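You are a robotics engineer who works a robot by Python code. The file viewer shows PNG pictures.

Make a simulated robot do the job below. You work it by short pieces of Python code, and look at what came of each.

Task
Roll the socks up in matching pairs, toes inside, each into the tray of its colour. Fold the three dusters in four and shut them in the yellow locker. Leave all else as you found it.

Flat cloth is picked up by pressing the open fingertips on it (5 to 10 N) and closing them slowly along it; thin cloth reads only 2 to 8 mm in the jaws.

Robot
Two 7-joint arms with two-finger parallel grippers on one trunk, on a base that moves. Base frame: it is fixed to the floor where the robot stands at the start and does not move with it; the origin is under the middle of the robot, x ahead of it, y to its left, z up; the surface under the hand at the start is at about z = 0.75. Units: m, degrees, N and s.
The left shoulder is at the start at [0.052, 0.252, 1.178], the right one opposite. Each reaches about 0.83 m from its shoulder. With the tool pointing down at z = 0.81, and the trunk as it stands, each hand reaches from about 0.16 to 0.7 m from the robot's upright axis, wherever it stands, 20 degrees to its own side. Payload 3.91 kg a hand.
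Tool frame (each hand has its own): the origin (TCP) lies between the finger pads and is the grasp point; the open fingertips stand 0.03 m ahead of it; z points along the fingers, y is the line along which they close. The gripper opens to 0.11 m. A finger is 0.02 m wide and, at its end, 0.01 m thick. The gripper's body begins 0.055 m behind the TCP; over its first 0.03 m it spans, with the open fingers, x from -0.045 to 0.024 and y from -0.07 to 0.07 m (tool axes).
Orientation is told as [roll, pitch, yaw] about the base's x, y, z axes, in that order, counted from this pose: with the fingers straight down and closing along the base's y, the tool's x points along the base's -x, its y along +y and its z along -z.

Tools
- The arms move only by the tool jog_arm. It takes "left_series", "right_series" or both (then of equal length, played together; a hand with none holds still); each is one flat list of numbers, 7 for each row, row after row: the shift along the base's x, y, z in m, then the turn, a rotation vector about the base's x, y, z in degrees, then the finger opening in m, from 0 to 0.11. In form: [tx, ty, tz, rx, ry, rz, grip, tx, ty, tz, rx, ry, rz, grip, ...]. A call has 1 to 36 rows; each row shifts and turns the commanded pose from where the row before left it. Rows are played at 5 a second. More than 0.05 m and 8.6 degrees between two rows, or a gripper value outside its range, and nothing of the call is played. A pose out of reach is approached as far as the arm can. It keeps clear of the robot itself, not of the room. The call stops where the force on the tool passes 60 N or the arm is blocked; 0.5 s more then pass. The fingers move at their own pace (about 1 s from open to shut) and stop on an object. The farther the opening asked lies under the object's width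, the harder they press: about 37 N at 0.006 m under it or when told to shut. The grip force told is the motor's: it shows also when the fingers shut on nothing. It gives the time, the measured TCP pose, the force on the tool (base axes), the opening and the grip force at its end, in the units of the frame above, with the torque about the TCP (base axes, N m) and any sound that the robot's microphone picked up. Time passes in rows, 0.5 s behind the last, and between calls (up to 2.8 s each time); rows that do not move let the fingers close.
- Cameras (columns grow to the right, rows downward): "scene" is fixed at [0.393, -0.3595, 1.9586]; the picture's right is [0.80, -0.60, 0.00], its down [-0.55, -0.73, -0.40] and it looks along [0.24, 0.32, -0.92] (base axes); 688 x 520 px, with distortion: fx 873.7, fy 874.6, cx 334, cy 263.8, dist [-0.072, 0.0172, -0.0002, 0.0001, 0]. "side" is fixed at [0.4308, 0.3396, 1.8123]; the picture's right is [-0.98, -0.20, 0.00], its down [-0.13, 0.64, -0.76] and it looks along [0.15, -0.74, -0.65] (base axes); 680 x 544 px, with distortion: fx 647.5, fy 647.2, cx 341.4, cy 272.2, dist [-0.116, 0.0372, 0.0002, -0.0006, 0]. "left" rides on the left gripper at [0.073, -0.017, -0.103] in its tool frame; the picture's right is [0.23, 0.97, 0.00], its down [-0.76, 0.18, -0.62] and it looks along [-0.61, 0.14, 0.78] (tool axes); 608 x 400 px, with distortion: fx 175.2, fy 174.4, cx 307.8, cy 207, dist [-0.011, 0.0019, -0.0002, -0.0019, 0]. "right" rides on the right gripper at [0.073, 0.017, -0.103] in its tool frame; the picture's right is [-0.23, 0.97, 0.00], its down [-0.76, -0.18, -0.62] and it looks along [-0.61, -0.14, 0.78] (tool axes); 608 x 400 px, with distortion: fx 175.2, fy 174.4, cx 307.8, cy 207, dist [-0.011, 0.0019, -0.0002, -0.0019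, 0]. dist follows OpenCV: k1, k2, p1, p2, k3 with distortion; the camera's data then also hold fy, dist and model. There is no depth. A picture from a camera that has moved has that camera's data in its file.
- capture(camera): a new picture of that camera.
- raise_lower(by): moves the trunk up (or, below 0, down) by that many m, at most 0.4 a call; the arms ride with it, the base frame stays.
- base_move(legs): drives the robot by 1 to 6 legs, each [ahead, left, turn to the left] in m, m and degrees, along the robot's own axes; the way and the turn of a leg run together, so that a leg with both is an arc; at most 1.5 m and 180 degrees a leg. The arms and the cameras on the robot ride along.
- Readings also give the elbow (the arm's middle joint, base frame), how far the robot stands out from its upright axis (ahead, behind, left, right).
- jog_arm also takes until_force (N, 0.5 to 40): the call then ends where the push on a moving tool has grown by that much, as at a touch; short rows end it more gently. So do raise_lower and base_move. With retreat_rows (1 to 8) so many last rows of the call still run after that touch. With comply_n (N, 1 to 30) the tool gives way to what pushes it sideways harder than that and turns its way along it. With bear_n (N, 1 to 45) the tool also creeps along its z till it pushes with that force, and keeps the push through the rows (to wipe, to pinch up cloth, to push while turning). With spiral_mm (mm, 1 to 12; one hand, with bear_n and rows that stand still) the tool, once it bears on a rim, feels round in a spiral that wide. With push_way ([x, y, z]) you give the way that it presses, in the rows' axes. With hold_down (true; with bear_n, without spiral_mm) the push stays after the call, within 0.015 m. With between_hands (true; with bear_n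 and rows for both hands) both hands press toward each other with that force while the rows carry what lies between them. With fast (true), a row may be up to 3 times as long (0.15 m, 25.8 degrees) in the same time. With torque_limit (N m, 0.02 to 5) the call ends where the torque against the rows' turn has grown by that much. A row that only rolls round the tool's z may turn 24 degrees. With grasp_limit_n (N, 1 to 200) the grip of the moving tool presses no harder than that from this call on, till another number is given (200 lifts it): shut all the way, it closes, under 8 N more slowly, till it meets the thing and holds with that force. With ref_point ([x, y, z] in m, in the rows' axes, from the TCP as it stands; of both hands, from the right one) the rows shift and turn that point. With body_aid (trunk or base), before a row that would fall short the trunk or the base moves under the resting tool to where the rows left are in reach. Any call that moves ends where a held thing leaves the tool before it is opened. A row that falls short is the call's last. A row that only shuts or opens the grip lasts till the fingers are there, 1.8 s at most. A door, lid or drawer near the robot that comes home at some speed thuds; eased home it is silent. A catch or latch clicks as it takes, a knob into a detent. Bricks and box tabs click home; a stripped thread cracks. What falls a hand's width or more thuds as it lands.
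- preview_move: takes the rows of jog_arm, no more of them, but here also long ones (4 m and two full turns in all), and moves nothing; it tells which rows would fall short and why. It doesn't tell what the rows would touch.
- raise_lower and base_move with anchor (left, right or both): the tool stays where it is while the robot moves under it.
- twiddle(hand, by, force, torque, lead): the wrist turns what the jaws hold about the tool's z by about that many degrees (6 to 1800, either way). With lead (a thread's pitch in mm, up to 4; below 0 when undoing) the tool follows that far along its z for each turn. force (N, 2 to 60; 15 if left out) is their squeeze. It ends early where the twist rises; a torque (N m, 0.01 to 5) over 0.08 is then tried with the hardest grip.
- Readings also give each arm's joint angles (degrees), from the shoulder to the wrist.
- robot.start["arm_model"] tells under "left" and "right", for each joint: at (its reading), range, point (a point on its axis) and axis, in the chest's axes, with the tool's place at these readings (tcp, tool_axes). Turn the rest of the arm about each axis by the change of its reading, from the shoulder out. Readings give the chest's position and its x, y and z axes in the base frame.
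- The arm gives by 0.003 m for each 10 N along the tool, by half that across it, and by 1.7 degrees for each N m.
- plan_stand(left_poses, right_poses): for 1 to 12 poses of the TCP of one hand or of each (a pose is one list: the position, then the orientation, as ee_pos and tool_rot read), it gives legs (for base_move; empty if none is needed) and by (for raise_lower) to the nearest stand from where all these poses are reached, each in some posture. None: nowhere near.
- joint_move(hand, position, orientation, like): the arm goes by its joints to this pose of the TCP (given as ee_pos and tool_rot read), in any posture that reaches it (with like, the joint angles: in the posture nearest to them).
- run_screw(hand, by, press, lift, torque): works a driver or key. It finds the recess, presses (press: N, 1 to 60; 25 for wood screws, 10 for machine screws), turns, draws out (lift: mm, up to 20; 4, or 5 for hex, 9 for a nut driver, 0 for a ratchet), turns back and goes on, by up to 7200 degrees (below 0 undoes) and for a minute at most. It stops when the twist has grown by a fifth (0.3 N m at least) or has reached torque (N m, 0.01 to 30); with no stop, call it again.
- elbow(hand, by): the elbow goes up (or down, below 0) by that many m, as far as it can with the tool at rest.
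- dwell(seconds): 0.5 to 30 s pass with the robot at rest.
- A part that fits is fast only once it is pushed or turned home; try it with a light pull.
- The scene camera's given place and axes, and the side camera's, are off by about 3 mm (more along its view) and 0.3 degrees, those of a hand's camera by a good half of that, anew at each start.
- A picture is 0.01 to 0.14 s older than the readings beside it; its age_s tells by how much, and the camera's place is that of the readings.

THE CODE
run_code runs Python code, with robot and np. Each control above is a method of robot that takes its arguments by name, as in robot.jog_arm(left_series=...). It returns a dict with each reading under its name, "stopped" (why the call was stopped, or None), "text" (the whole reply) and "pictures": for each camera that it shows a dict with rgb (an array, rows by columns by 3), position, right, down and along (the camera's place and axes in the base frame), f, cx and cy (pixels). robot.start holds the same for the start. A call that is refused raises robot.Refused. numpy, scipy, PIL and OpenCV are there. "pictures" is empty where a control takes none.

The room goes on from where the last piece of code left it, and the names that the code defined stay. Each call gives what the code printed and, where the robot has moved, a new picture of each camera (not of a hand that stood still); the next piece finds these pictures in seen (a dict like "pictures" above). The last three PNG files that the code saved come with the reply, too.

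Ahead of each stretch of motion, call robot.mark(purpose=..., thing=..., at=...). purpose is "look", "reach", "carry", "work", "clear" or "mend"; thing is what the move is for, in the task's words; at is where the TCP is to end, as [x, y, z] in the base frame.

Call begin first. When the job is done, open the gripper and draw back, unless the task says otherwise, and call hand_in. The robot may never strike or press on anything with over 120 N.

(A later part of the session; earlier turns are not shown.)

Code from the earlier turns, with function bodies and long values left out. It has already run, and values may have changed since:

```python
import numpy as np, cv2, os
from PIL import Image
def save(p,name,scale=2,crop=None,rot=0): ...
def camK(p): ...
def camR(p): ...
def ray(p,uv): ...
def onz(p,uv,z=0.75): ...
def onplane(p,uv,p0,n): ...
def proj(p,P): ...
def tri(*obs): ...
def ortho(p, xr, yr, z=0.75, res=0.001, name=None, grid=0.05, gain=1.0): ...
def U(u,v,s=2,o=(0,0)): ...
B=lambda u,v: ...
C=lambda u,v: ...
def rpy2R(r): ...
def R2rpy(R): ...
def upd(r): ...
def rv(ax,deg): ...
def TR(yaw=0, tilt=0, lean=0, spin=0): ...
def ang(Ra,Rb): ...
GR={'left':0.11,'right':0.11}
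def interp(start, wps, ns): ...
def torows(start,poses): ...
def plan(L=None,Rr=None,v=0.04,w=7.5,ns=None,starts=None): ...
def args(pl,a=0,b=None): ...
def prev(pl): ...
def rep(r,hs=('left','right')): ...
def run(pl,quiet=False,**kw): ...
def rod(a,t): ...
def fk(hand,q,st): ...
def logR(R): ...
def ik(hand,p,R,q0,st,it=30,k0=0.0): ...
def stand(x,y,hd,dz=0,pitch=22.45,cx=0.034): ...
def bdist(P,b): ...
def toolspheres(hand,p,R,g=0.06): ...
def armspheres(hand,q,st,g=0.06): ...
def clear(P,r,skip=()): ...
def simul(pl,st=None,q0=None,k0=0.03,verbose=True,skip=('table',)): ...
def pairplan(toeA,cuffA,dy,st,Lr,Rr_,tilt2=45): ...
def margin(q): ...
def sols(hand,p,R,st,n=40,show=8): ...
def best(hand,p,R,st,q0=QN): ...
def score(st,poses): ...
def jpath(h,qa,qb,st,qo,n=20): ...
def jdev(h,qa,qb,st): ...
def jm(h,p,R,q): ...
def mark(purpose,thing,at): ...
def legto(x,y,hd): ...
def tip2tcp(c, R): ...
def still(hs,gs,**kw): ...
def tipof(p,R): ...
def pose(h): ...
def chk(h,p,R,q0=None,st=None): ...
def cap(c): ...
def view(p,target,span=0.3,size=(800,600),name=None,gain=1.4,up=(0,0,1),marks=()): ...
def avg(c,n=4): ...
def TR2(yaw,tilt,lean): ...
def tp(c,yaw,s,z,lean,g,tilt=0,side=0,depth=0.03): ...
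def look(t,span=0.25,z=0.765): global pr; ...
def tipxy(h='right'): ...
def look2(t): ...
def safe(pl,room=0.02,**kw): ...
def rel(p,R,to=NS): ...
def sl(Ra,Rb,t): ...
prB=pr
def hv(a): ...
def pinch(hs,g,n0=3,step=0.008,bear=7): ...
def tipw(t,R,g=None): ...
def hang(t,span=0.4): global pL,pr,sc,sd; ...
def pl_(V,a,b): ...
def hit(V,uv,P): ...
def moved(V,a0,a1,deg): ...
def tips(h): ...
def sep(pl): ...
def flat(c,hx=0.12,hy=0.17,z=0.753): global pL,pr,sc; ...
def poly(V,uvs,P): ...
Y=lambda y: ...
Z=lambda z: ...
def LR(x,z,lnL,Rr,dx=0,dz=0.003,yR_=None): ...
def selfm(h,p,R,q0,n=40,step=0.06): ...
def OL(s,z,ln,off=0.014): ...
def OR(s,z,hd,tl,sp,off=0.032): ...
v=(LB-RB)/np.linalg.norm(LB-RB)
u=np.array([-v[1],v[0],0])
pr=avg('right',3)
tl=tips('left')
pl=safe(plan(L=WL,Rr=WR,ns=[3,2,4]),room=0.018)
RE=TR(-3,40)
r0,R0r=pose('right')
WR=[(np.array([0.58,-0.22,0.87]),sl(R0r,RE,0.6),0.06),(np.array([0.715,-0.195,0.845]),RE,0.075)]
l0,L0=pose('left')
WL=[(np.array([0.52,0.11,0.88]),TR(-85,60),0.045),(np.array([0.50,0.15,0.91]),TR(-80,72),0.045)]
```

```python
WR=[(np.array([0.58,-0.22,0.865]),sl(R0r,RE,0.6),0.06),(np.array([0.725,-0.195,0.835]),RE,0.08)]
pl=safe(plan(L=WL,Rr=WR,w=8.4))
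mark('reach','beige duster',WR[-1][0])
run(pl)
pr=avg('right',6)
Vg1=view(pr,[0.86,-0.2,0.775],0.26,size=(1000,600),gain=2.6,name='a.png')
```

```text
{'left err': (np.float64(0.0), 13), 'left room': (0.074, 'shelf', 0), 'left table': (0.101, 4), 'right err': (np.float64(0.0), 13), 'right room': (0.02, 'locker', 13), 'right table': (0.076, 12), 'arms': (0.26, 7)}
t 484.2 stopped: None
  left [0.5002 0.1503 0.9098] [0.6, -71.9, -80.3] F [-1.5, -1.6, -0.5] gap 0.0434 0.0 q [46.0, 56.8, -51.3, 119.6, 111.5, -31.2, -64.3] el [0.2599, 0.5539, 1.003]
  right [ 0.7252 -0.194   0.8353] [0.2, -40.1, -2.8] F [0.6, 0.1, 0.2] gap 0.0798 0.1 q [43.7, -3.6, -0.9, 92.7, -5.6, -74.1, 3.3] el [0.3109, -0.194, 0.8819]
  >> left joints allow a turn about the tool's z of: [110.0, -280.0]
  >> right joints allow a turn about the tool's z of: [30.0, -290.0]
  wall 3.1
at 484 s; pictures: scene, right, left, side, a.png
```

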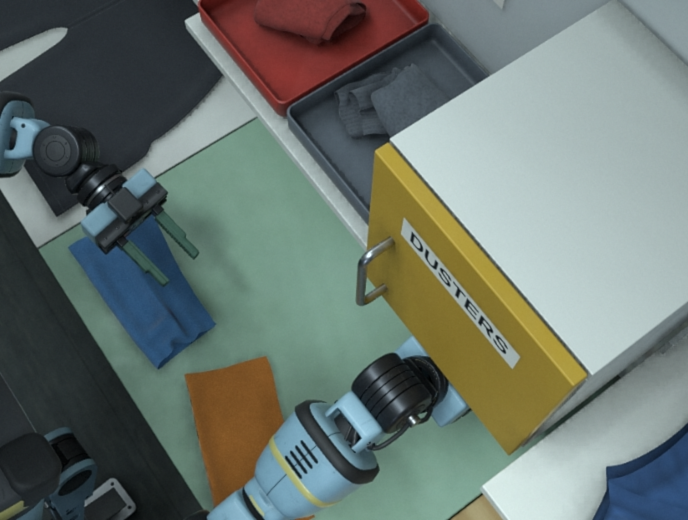

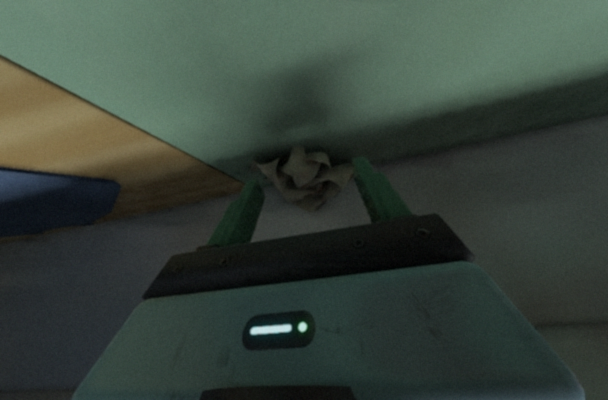

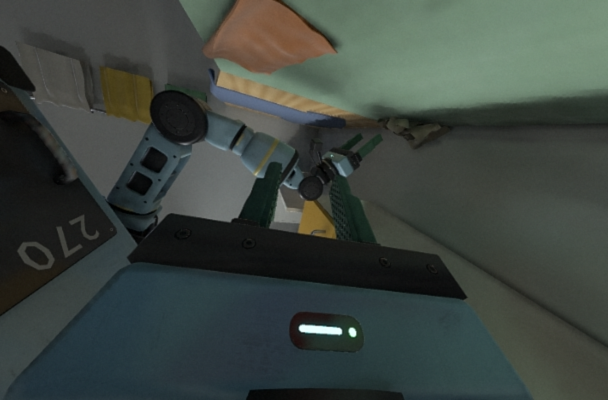

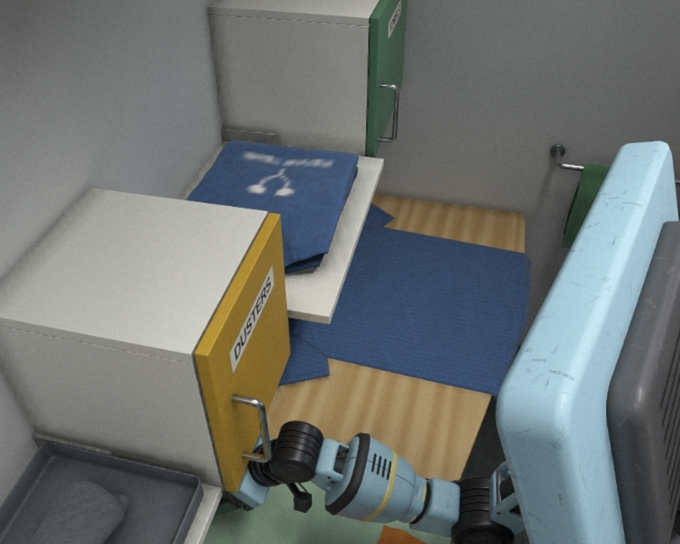

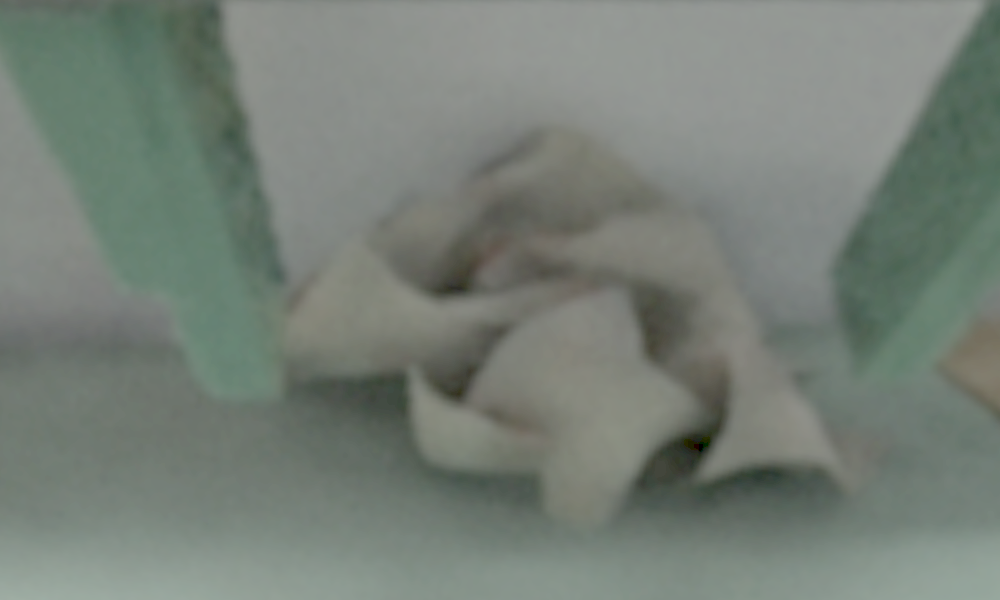

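```python
pr=avg('right',16);pL=avg('left',8)
Vg1=view(pr,[0.85,-0.19,0.77],0.14,size=(900,600),gain=2.8,name='a.png')
Vg0=view(prB,[0.85,-0.19,0.77],0.14,size=(900,600),gain=2.8,name='b.png')
Vg2=view(pL,[0.85,-0.19,0.77],0.2,size=(900,600),gain=2.4,name='c.png')
```

```text
at 484 s; pictures: a.png, b.png, c.png
```

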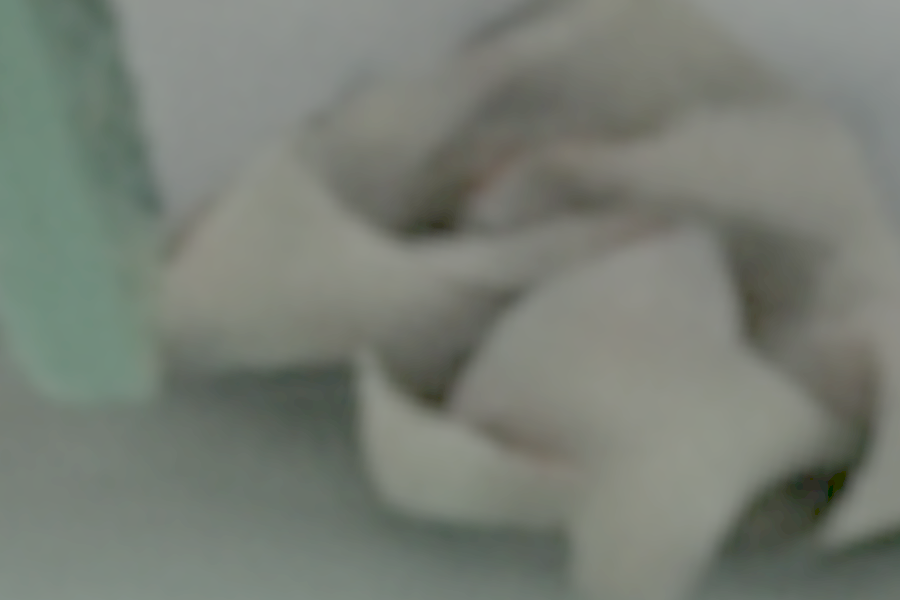

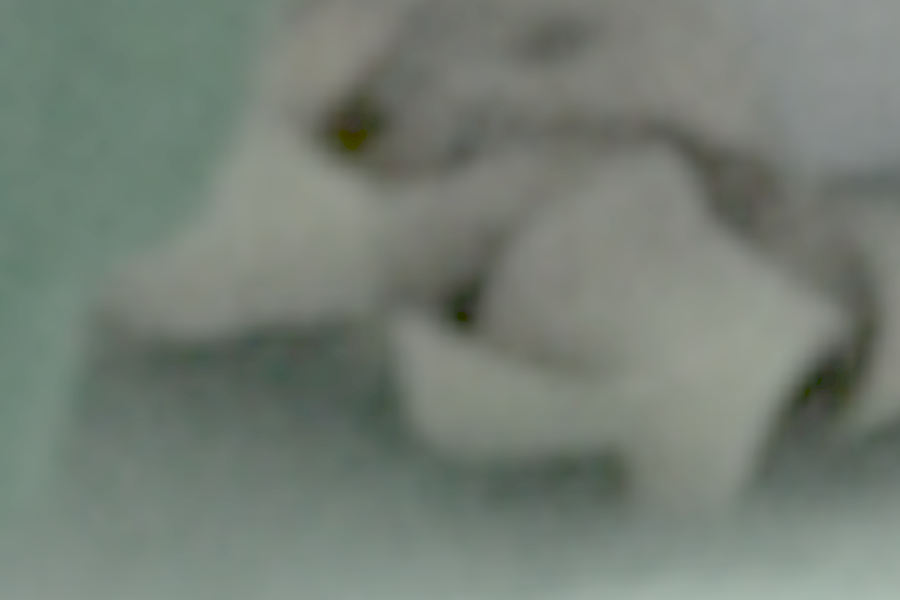

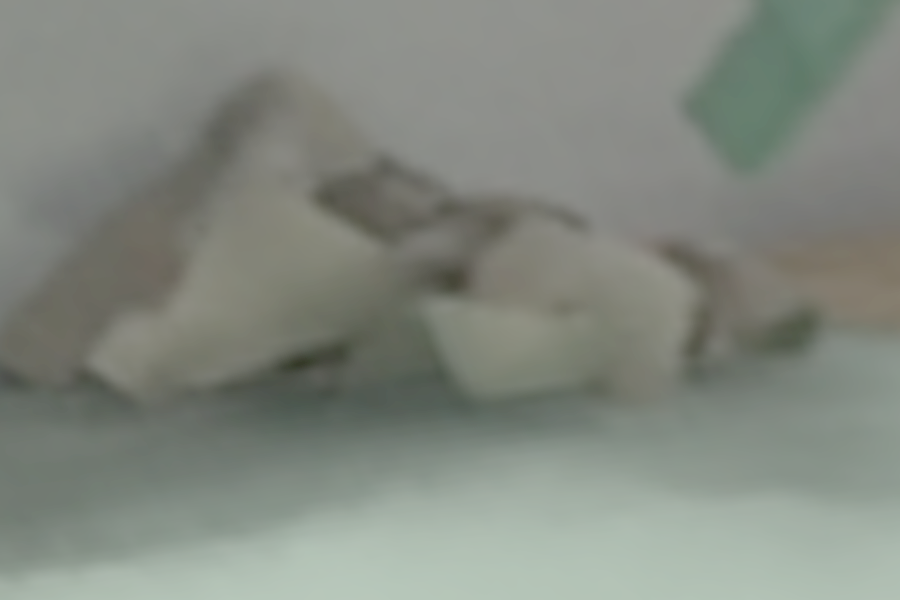

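```python
print('tip',tri((Vg1,(362,348)),(Vg0,(392,315)),(Vg2,(420,300))))
print('foot',tri((Vg1,(400,512)),(Vg0,(450,458)),(Vg2,(480,397))))
print('junction top',tri((Vg1,(560,468)),(Vg0,(620,383)),(Vg2,(590,315))))
print('junction foot',tri((Vg1,(570,530)),(Vg0,(620,445)),(Vg2,(590,383))))
print('top mid',tri((Vg1,(440,410)),(Vg0,(480,340)),(Vg2,(490,303))))
print('bulge left',tri((Vg1,(450,400)),(Vg0,(480,300)),(Vg2,(470,270))),'peak',tri((Vg1,(705,232)),(Vg0,(665,150)),(Vg2,(540,215))))
```

```text
tip (array([ 0.845 , -0.1769,  0.7695]), [0.0047, 0.0024, 0.0033])
foot (array([ 0.8316, -0.1816,  0.7494]), [0.0056, 0.0031, 0.0031])
junction top (array([ 0.8172, -0.203 ,  0.7648]), [0.0069, 0.0029, 0.0047])
junction foot (array([ 0.8207, -0.2055,  0.7513]), [0.0055, 0.0039, 0.002])
top mid (array([ 0.8329, -0.1872,  0.7675]), [0.0074, 0.0031, 0.0048])
bulge left (array([ 0.8375, -0.1886,  0.7712]), [0.0113, 0.0039, 0.0082]) peak (array([ 0.8568, -0.2306,  0.7831]), [0.0051, 0.0041, 0.001])
at 484 s; pictures: none, as the robot has not moved
```

```python
Rg=TR(32,43);cg=np.array([0.845,-0.177,0.754])-0.013*hv(43)
pG=tip2tcp(cg,Rg)
WR=[(pG-0.035*Rg[:,2],Rg,0.028)]
pl=safe(plan(Rr=WR,ns=[5]),room=0.018);simul(pl)
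mark('reach','beige duster',pG)
run(pl)
pr=avg('right',12)
Vg3=view(pr,[0.835,-0.185,0.765],0.12,size=(900,600),gain=2.8,name='a.png')
```

```text
{'right err': (np.float64(0.0), 4), 'right room': (0.018, 'locker', 0), 'right table': (0.067, 4), 'arms': (0.284, 0)}
4 right [ 60.  11.  -7.  60.  37. -61. -36.] el [ 0.38 -0.27  0.94]
{'right err': (np.float64(0.0), 4), 'right room': (0.018, 'locker', 0), 'right table': (0.067, 4), 'arms': (0.284, 0)}
t 485.6 stopped: None
  right [ 0.8041 -0.2071  0.807 ] [-0.1, -43.0, 31.9] F [1.5, -0.2, 1.1] gap 0.0277 0.0 q [59.7, 8.1, -2.7, 59.8, 33.5, -61.9, -38.6] el [0.3861, -0.2611, 0.9371]
  >> right joints allow a turn about the tool's z of: [240.0, -150.0]
  wall 1.7
at 486 s; pictures: scene, right, side, a.png
```

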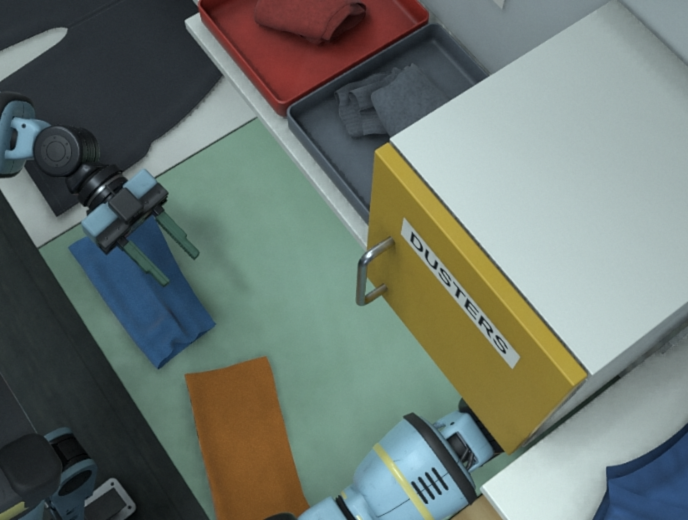

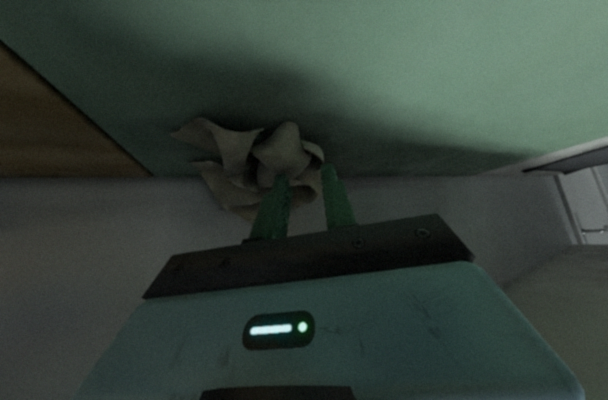

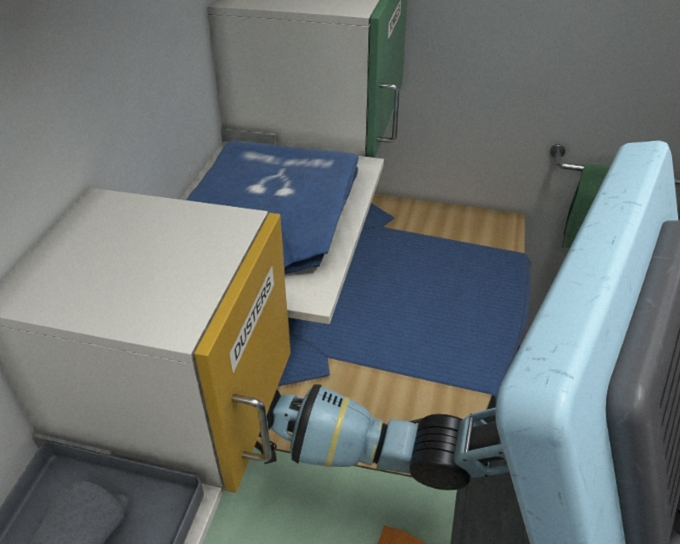

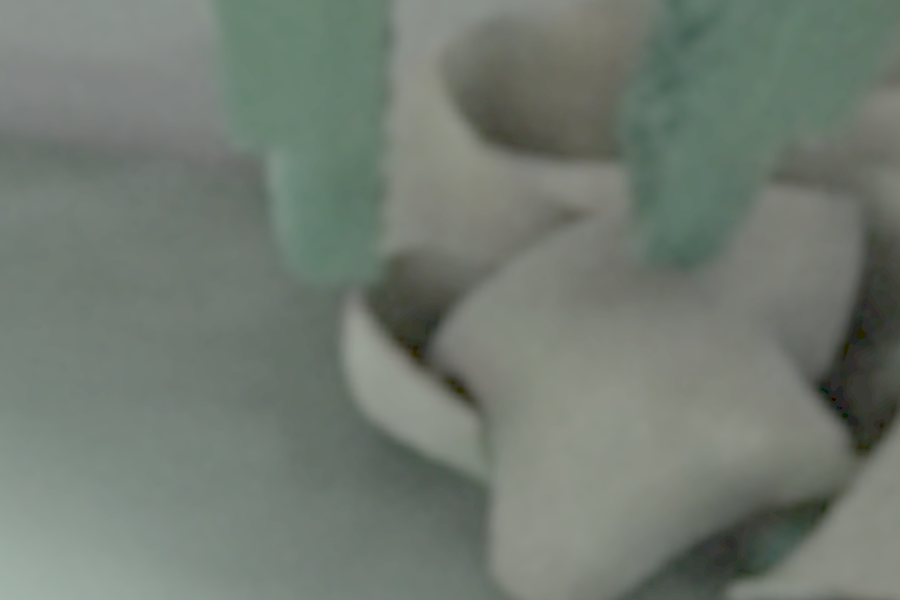

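```python
import inspect
pr=avg('right',4); sc=avg('scene',3); sd=avg('side',3)
print(pose('right'), tips('right'))
t=np.array([0.85,-0.20,0.765])
Vg4=view(pr,t,0.2,size=(900,700),gain=1.8,name='a.png')
VS=view(sc,t,0.3,size=(700,700),gain=1.6,name='b.png')
VD=view(sd,t,0.3,size=(700,700),gain=1.6,name='c.png')
print(pG)
```

```text
(array([ 0.8041, -0.2071,  0.807 ]), array([[-0.62089859, -0.52742699,  0.57991872],
       [-0.38647533,  0.8495994 ,  0.35891179],
       [-0.68199836, -0.00127645, -0.73135259]])) [ 0.82149756 -0.19633265  0.78505942]
[ 0.82372339 -0.19322008  0.7820786 ]
at 486 s; pictures: a.png, b.png, c.png
```

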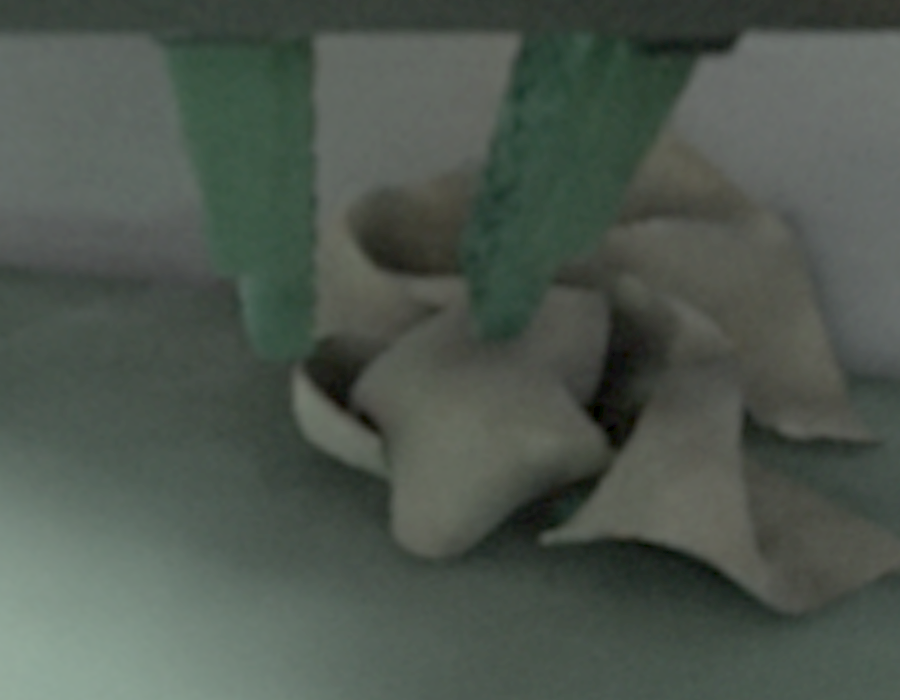

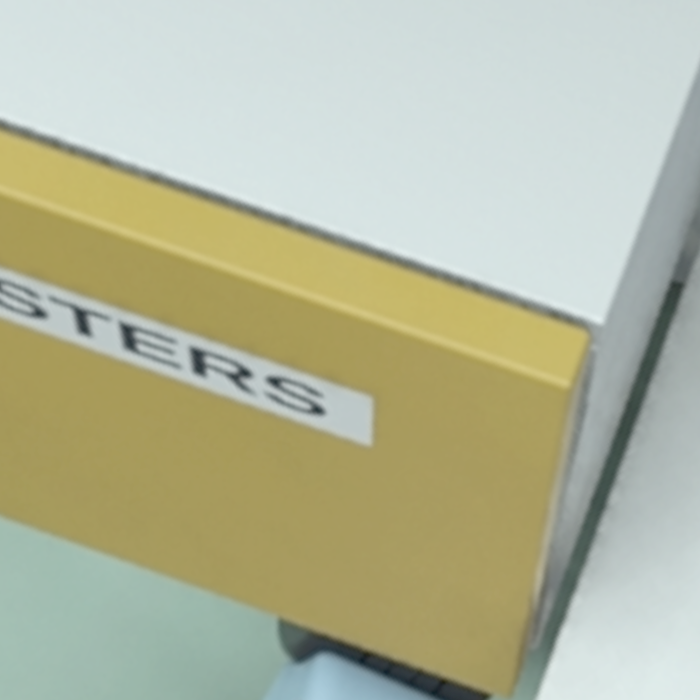

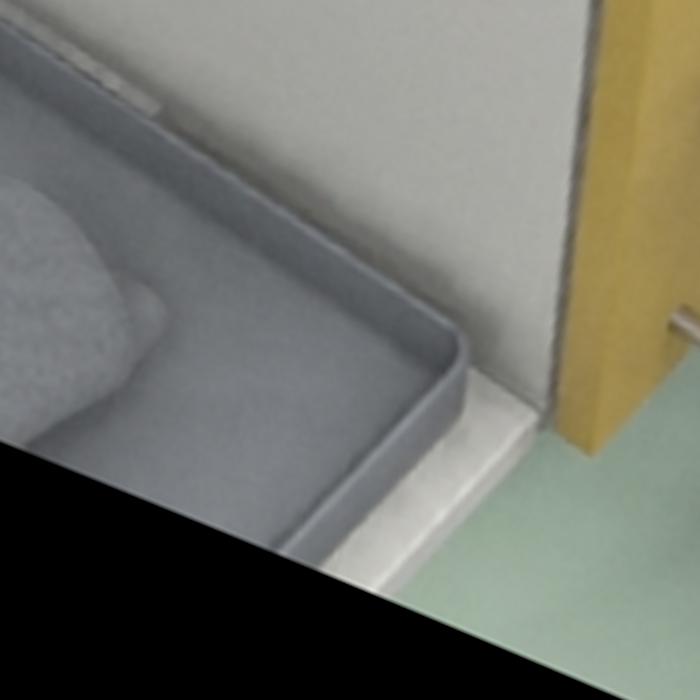

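```python
for n,V in (('a.png',Vg1),('b.png',Vg2)):
    Image.fromarray(V['rgb']).save(n); print(V['position'],V['rgb'].shape)
print(Vg3['position'],Vg4['position'])
ortho(pr,(0.76,0.93),(-0.33,-0.12),z=0.753,res=0.0003,grid=0.02,gain=1.8,name='c.png');
```

```text
[ 0.6044 -0.1713  0.8673] (600, 900, 3)
[0.4619 0.266  0.873 ] (600, 900, 3)
[ 0.6905 -0.2578  0.8328] [ 0.6905 -0.2578  0.8328]
at 486 s; pictures: a.png, b.png, c.png
```

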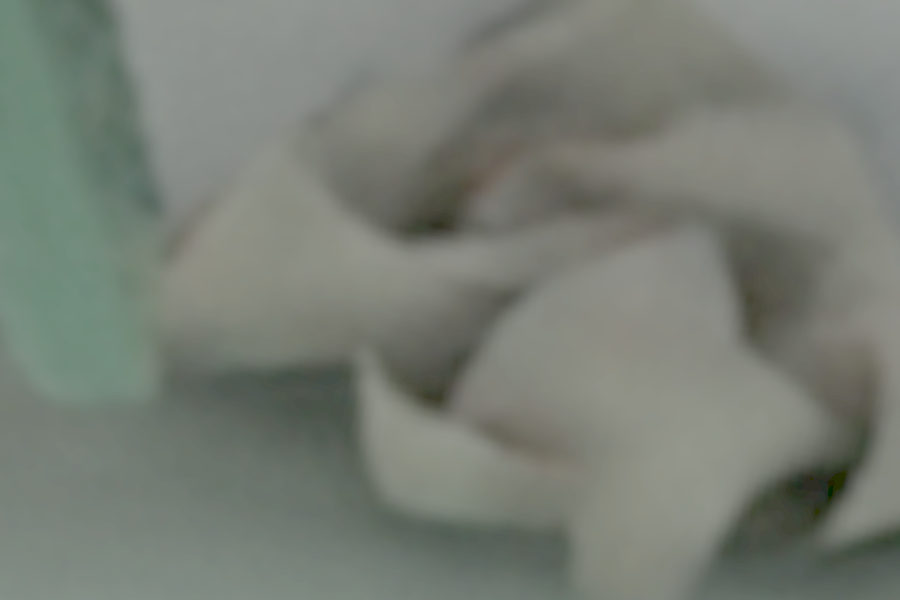

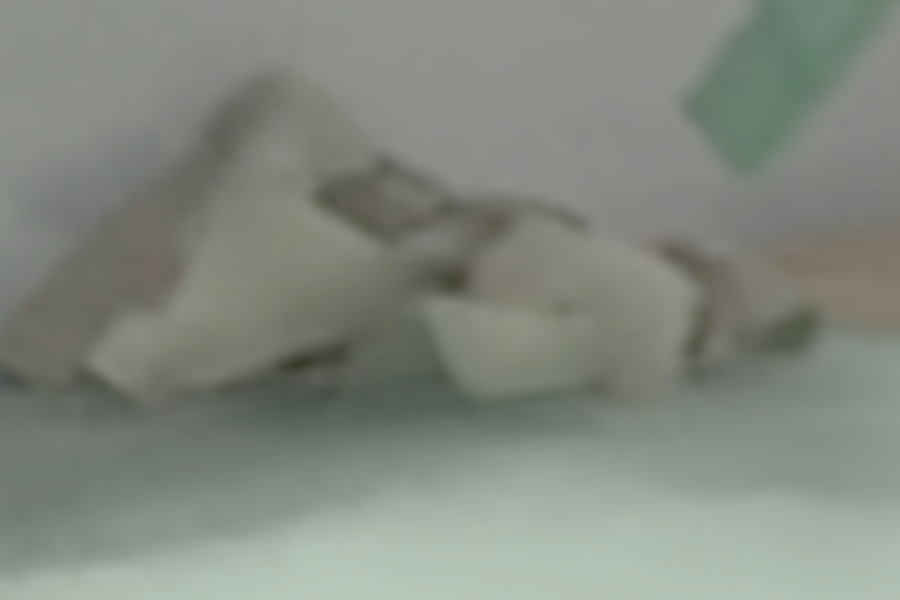

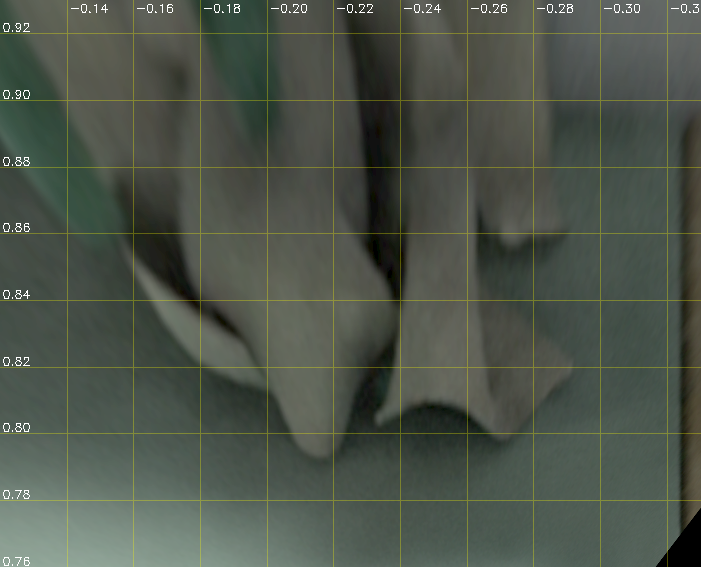

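```python
print('flap tip',tri((Vg1,(362,348)),(Vg2,(418,298)),(Vg4,(298,370))), tri((Vg1,(362,348)),(Vg4,(298,370))))
print('flap bottom-left',tri((Vg1,(385,505)),(Vg2,(470,397)),(Vg4,(305,437))))
print('flap end top',tri((Vg1,(570,470)),(Vg2,(590,315)),(Vg4,(383,437))))
print('corner2',tri((Vg1,(822,543)),(Vg4,(540,540))))
print('bulge left',tri((Vg1,(447,405)),(Vg2,(468,285)),(Vg4,(352,395))))
print('bulge peak',tri((Vg1,(710,228)),(Vg4,(607,292))))
print('nose',onz(Vg4,(430,553),0.753))
p,R=pose('right')
for s in(1,-1):
    for dx in (-0.01,0.01):
        q=p+0.03*R[:,2]+s*0.014*R[:,1]+dx*R[:,0]; print(s,dx,q.round(4),proj(Vg4,q).round())
```

```text
flap tip (array([ 0.838 , -0.1721,  0.7679]), [0.0038, 0.0076, 0.007]) (array([ 0.8258, -0.176 ,  0.7695]), [0.0029, 0.0029])
flap bottom-left (array([ 0.8288, -0.176 ,  0.7498]), [0.0043, 0.0043, 0.0016])
flap end top (array([ 0.8143, -0.2012,  0.7634]), [0.0053, 0.007, 0.0023])
corner2 (array([ 0.7961, -0.2344,  0.7569]), [0.0011, 0.0011])
bulge left (array([ 0.8337, -0.1855,  0.7654]), [0.0059, 0.0116, 0.0061])
bulge peak (array([ 0.858 , -0.2323,  0.7788]), [0.0008, 0.0008])
nose [ 0.79398512 -0.21685969  0.753     ]
1 -0.01 [ 0.8203 -0.1806  0.7919] [297. 258.]
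1 0.01 [ 0.8079 -0.1883  0.7782] [306. 355.]
-1 -0.01 [ 0.8351 -0.2044  0.7919] [445. 250.]
-1 0.01 [ 0.8227 -0.2121  0.7783] [461. 343.]
at 486 s; pictures: none, as the robot has not moved
```

```python
qr=np.array([59.7,8.1,-2.7,59.8,33.5,-61.9,-38.6])
for hd in (40,48,55):
    for tl in (35,43):
        R=TR(hd,tl); n=hv(hd+90)
        c=np.array([0.827,-0.181,0.7535])+0.004*np.r_[n[:2],0]
        print(hd,tl,end=' '); chk('right',tip2tcp(c,R),R,qr)
```

```text
40 35 right [ 0.817 -0.184  0.783] [ 70.   8. -11.  40.  38. -61. -46.] m 31 e 0.0 el [ 0.43 -0.25  0.98] (0.026, 'locker')
40 43 right [ 0.814 -0.187  0.782] [ 65.   9.  -9.  46.  44. -57. -50.] m 32 e 0.0 el [ 0.41 -0.26  0.96] (0.05, 'locker')
48 35 right [ 0.817 -0.186  0.783] [ 75.   8. -10.  31.  42. -62. -58.] m 29 e 0.0 el [ 0.44 -0.25  1.  ] (0.017, 'locker')
48 43 right [ 0.815 -0.189  0.782] [ 70.   9.  -8.  36.  50. -60. -63.] m 32 e 0.0 el [ 0.43 -0.26  0.98] (0.039, 'locker')
55 35 right [ 0.818 -0.187  0.783] [ 85.   6.  -7.  11.  44. -59. -74.] m 9 e 0.0013 el [ 0.47 -0.25  1.05] (-0.006, 'locker')
55 43 right [ 0.816 -0.19   0.782] [ 78.   8.  -5.  21.  52. -61. -78.] m 19 e 0.0 el [ 0.45 -0.26  1.02] (0.024, 'locker')
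at 486 s; pictures: none, as the robot has not moved
```

```python
Rg=TR(46,43); n=np.r_[hv(136)[:2],0]
cG=np.array([0.827,-0.181,0.7535])+0.004*n
pG=tip2tcp(cG,Rg)
mark('reach','beige duster',pG)
pl=plan(Rr=[(pG+[-0.003,-0.003,0.019],Rg,0.024)],ns=[4])
run(safe(pl));
pr=avg('right',4)
Vg5=view(pr,cG+[0,0,0.01],0.12,size=(900,700),gain=1.8,name='a.png',marks=[cG,(0.834,-0.171,0.769)])
p,R=pose('right')
for s in(1,-1):
    for dx in (-0.01,0.01):
        q=p+0.03*R[:,2]+s*0.012*R[:,1]+dx*R[:,0]; print(s,dx,q.round(4),proj(Vg5,q).round())
```

```text
{'right err': (np.float64(0.0), 3), 'right room': (0.033, 'locker', 3), 'right table': (0.06, 3), 'arms': (0.341, 0)}
t 486.8 stopped: None
  right [ 0.8106 -0.1905  0.8007] [-0.1, -43.2, 46.1] F [1.4, -0.7, 1.1] gap 0.0238 0.1 q [66.7, 8.5, -4.0, 46.1, 44.0, -63.8, -57.3] el [0.413, -0.2629, 0.9661]
  >> right joints allow a turn about the tool's z of: [260.0, -120.0]
  wall 3.1
1 -0.01 [ 0.8213 -0.1622  0.7857] [342. 172.]
1 0.01 [ 0.8112 -0.1727  0.772 ] [351. 309.]
-1 -0.01 [ 0.8386 -0.1788  0.7857] [521. 166.]
-1 0.01 [ 0.8285 -0.1893  0.772 ] [539. 300.]
at 487 s; pictures: scene, right, side, a.png
```

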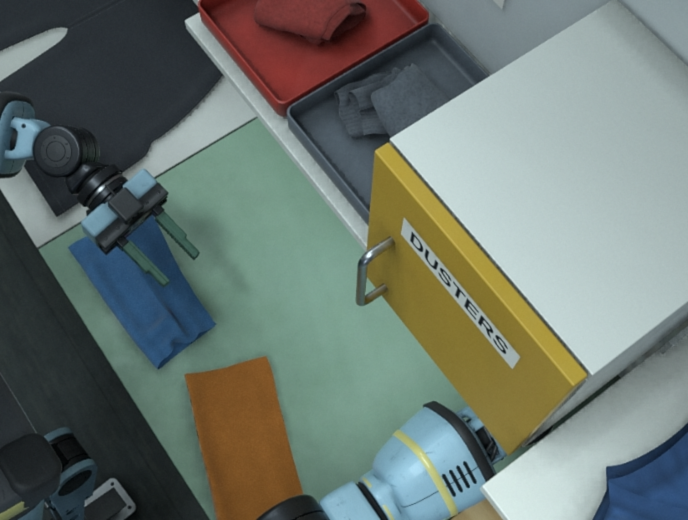

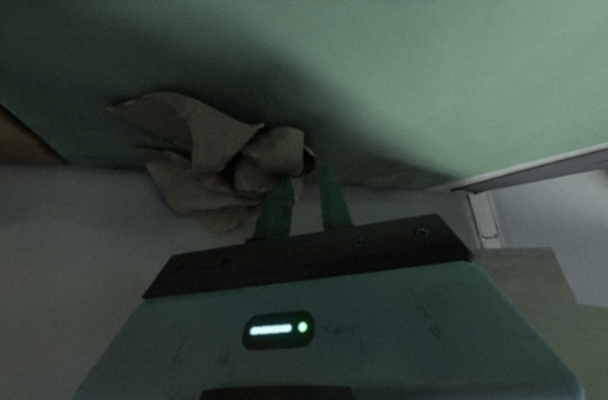

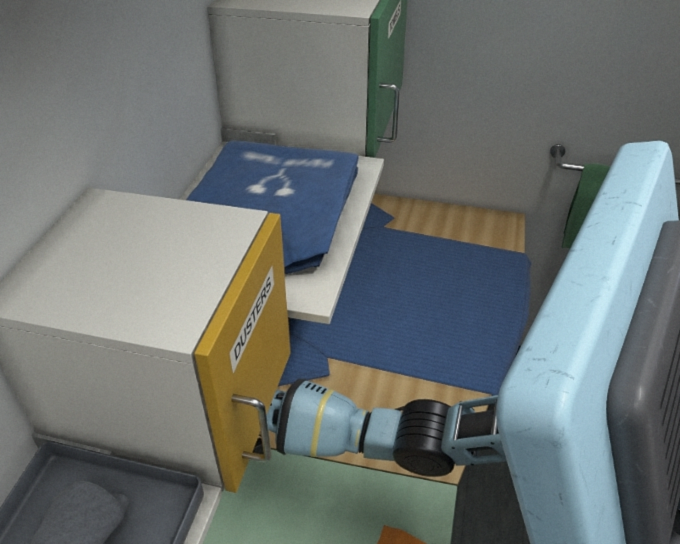

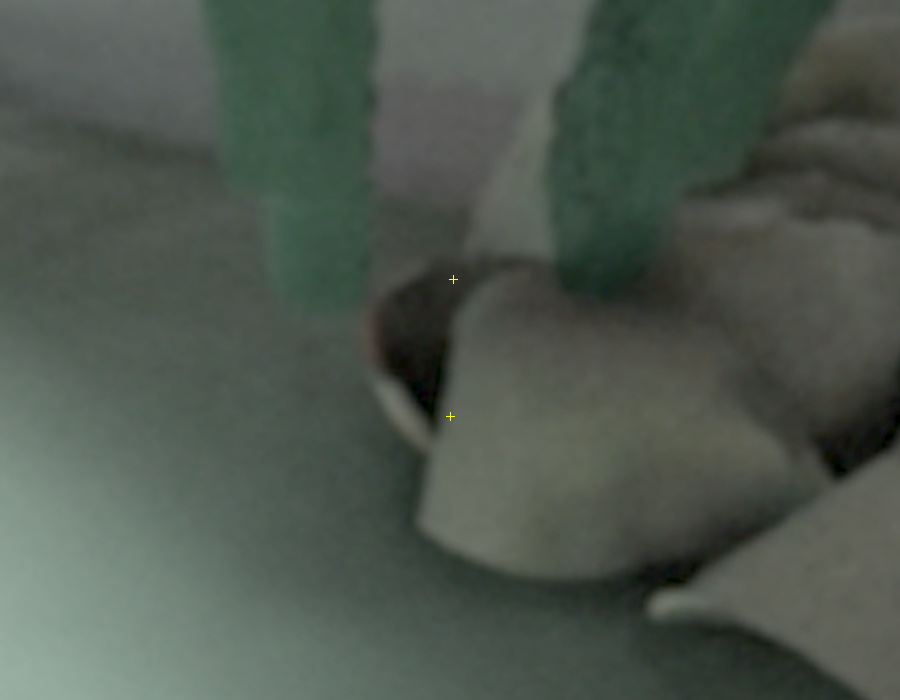

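```python
for uv in ((372,315),(375,375),(400,275)):
    print(uv,tri((Vg1,(362,348)),(Vg4,(298,370)),(Vg5,uv)), tri((Vg4,(298,370)),(Vg5,uv)))
print('bottom',[onz(Vg5,uv,0.752).round(4) for uv in((375,385),(425,450))],[onz(Vg4,uv,0.752).round(4) for uv in((305,437),(385,475))],[onz(Vg1,uv,0.752).round(4) for uv in((385,505),(565,528))])
print('corner2',tri((Vg1,(822,543)),(Vg4,(540,540)),(Vg5,(650,603))))
print('bulge left',tri((Vg4,(352,395)),(Vg5,(455,320))))
V=view(pr,(0.825,-0.17,0.76),0.07,size=(900,700),gain=2.2,name='a.png')
```

```text
(372, 315) (array([ 0.8155, -0.1772,  0.7728]), [0.0042, 0.0046, 0.0039]) (array([ 0.7855, -0.2001,  0.7862]), [0.0, 0.0])
(375, 375) (array([ 0.815 , -0.1778,  0.7704]), [0.0067, 0.0037, 0.0075]) (array([ 0.7819, -0.203 ,  0.7852]), [0.0027, 0.0027])
(400, 275) (array([ 0.8192, -0.1766,  0.7732]), [0.0023, 0.0047, 0.0027]) (array([ 0.7927, -0.1963,  0.785 ]), [0.0021, 0.0021])
bottom [array([ 0.8276, -0.1612,  0.752 ]), array([ 0.8169, -0.1798,  0.752 ])] [array([ 0.8241, -0.1771,  0.752 ]), array([ 0.8156, -0.1992,  0.752 ])] [array([ 0.8175, -0.1783,  0.752 ]), array([ 0.809 , -0.2028,  0.752 ])]
corner2 (array([ 0.7875, -0.2323,  0.7638]), [0.0028, 0.0039, 0.004])
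bulge left (array([ 0.7854, -0.2091,  0.7859]), [0.0021, 0.0021])
at 487 s; pictures: a.png
```

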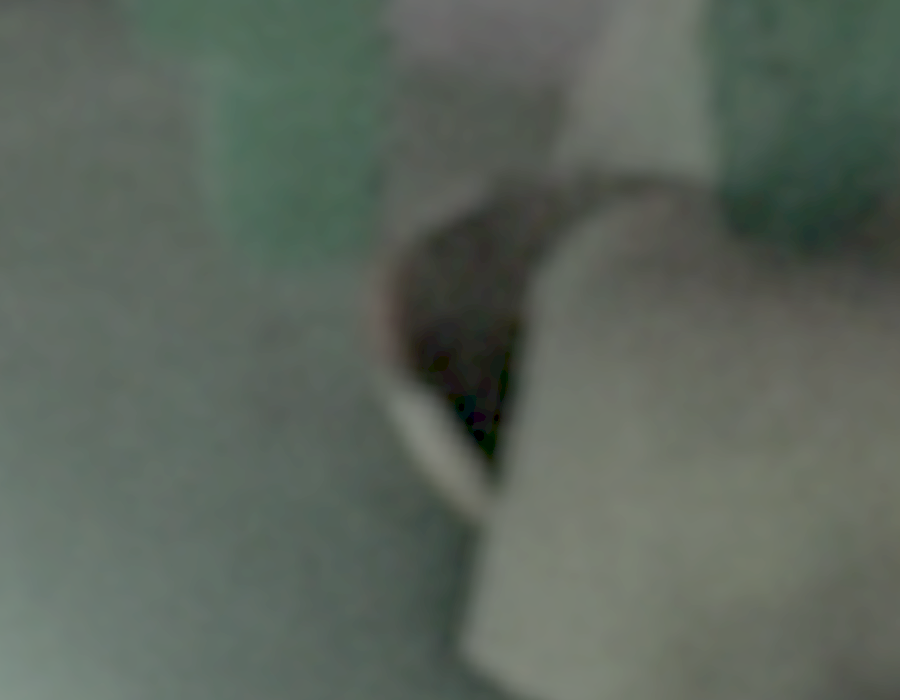

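```python
pG2=pG+0.012*n
mark('reach','beige duster',pG2)
pl=plan(Rr=[(pG2+[-0.002,-0.002,0.024],Rg,0.021),(pG2+[0,0,0.002],Rg,0.021)],ns=[2,3])
run(safe(pl));
pr=avg('right',4)
Vg6=view(pr,cG+0.012*n+[0,0,0.01],0.1,size=(900,700),gain=2.0,name='a.png')
```

```text
{'right err': (np.float64(0.0), 4), 'right room': (0.031, 'locker', 1), 'right table': (0.043, 4), 'arms': (0.338, 4)}
t 488.3 stopped: None
  right [ 0.8056 -0.1795  0.7832] [0.1, -42.9, 46.0] F [1.5, -0.3, 1.4] gap 0.0207 0.1 q [65.7, 7.5, -4.5, 45.1, 43.7, -61.7, -57.7] el [0.41, -0.257, 0.961]
  >> right joints allow a turn about the tool's z of: [260.0, -120.0]
  wall 4.1
at 488 s; pictures: scene, right, side, a.png
```

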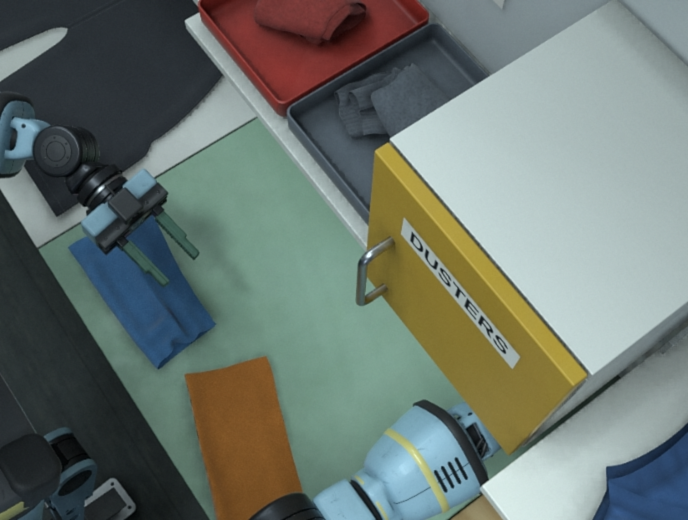

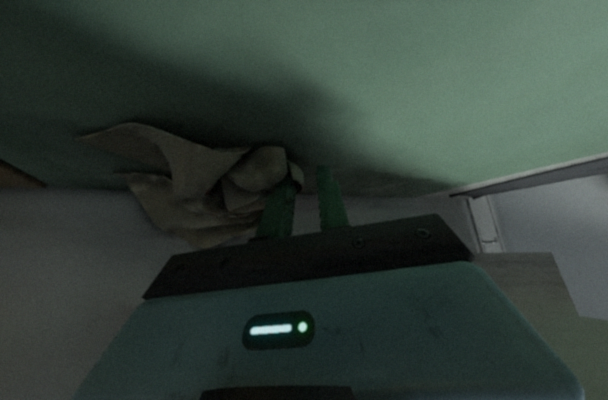

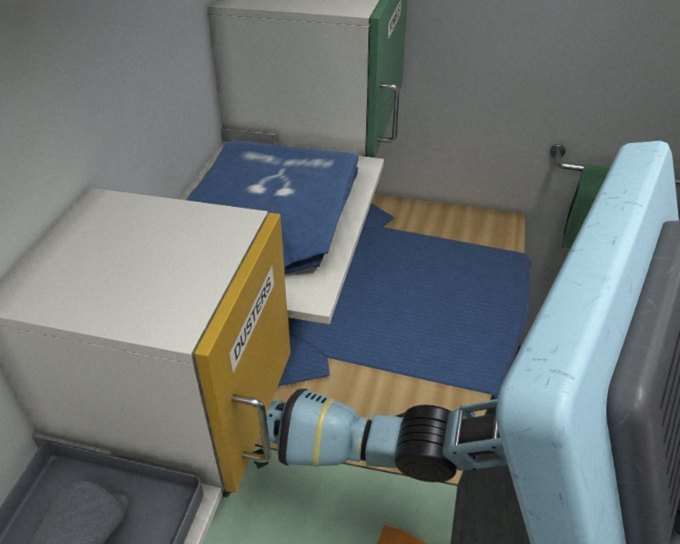

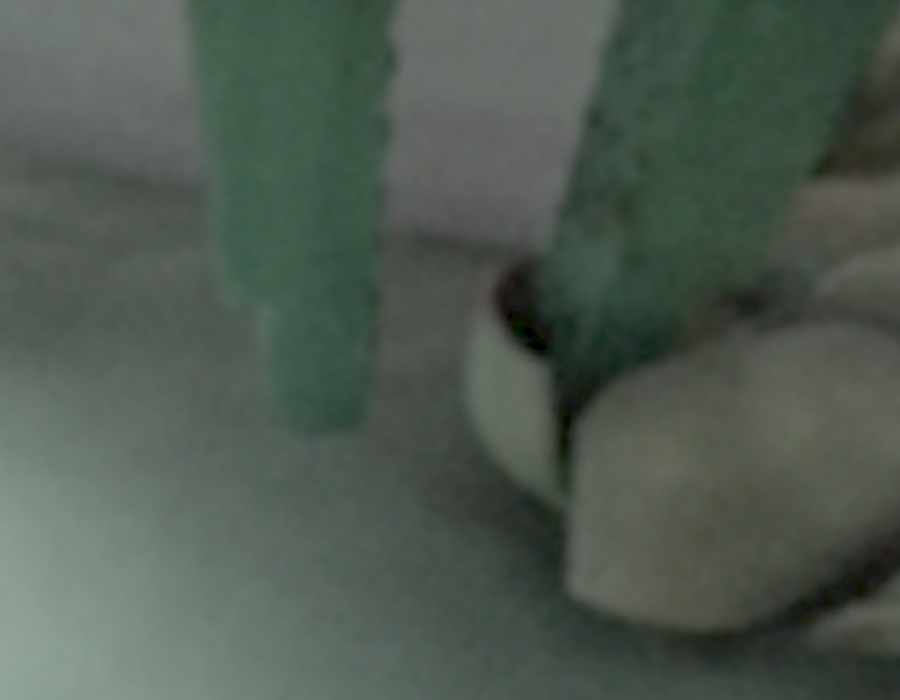

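```python
r=upd(robot.jog_arm(right_series=[0,0,-0.002,0,0,0,0.021, 0,0,0,0,0,0,0.0, 0,0,0,0,0,0,0.0])); GR['right']=0.0; rep(r,('right',))
pr=avg('right',3)
Vg7=view(pr,cG+0.012*n+[0,0,0.01],0.14,size=(900,700),gain=2.0,name='a.png')
```

```text
t 489.2 stopped: None
  right [ 0.8066 -0.1798  0.7816] [0.0, -42.9, 46.0] F [1.5, -0.4, 1.4] gap 0.002 36.9 q [66.0, 7.4, -4.4, 44.2, 43.9, -61.3, -58.3] el [0.4108, -0.2571, 0.9619]
  >> right joints allow a turn about the tool's z of: [260.0, -120.0]
at 489 s; pictures: scene, right, side, a.png
```

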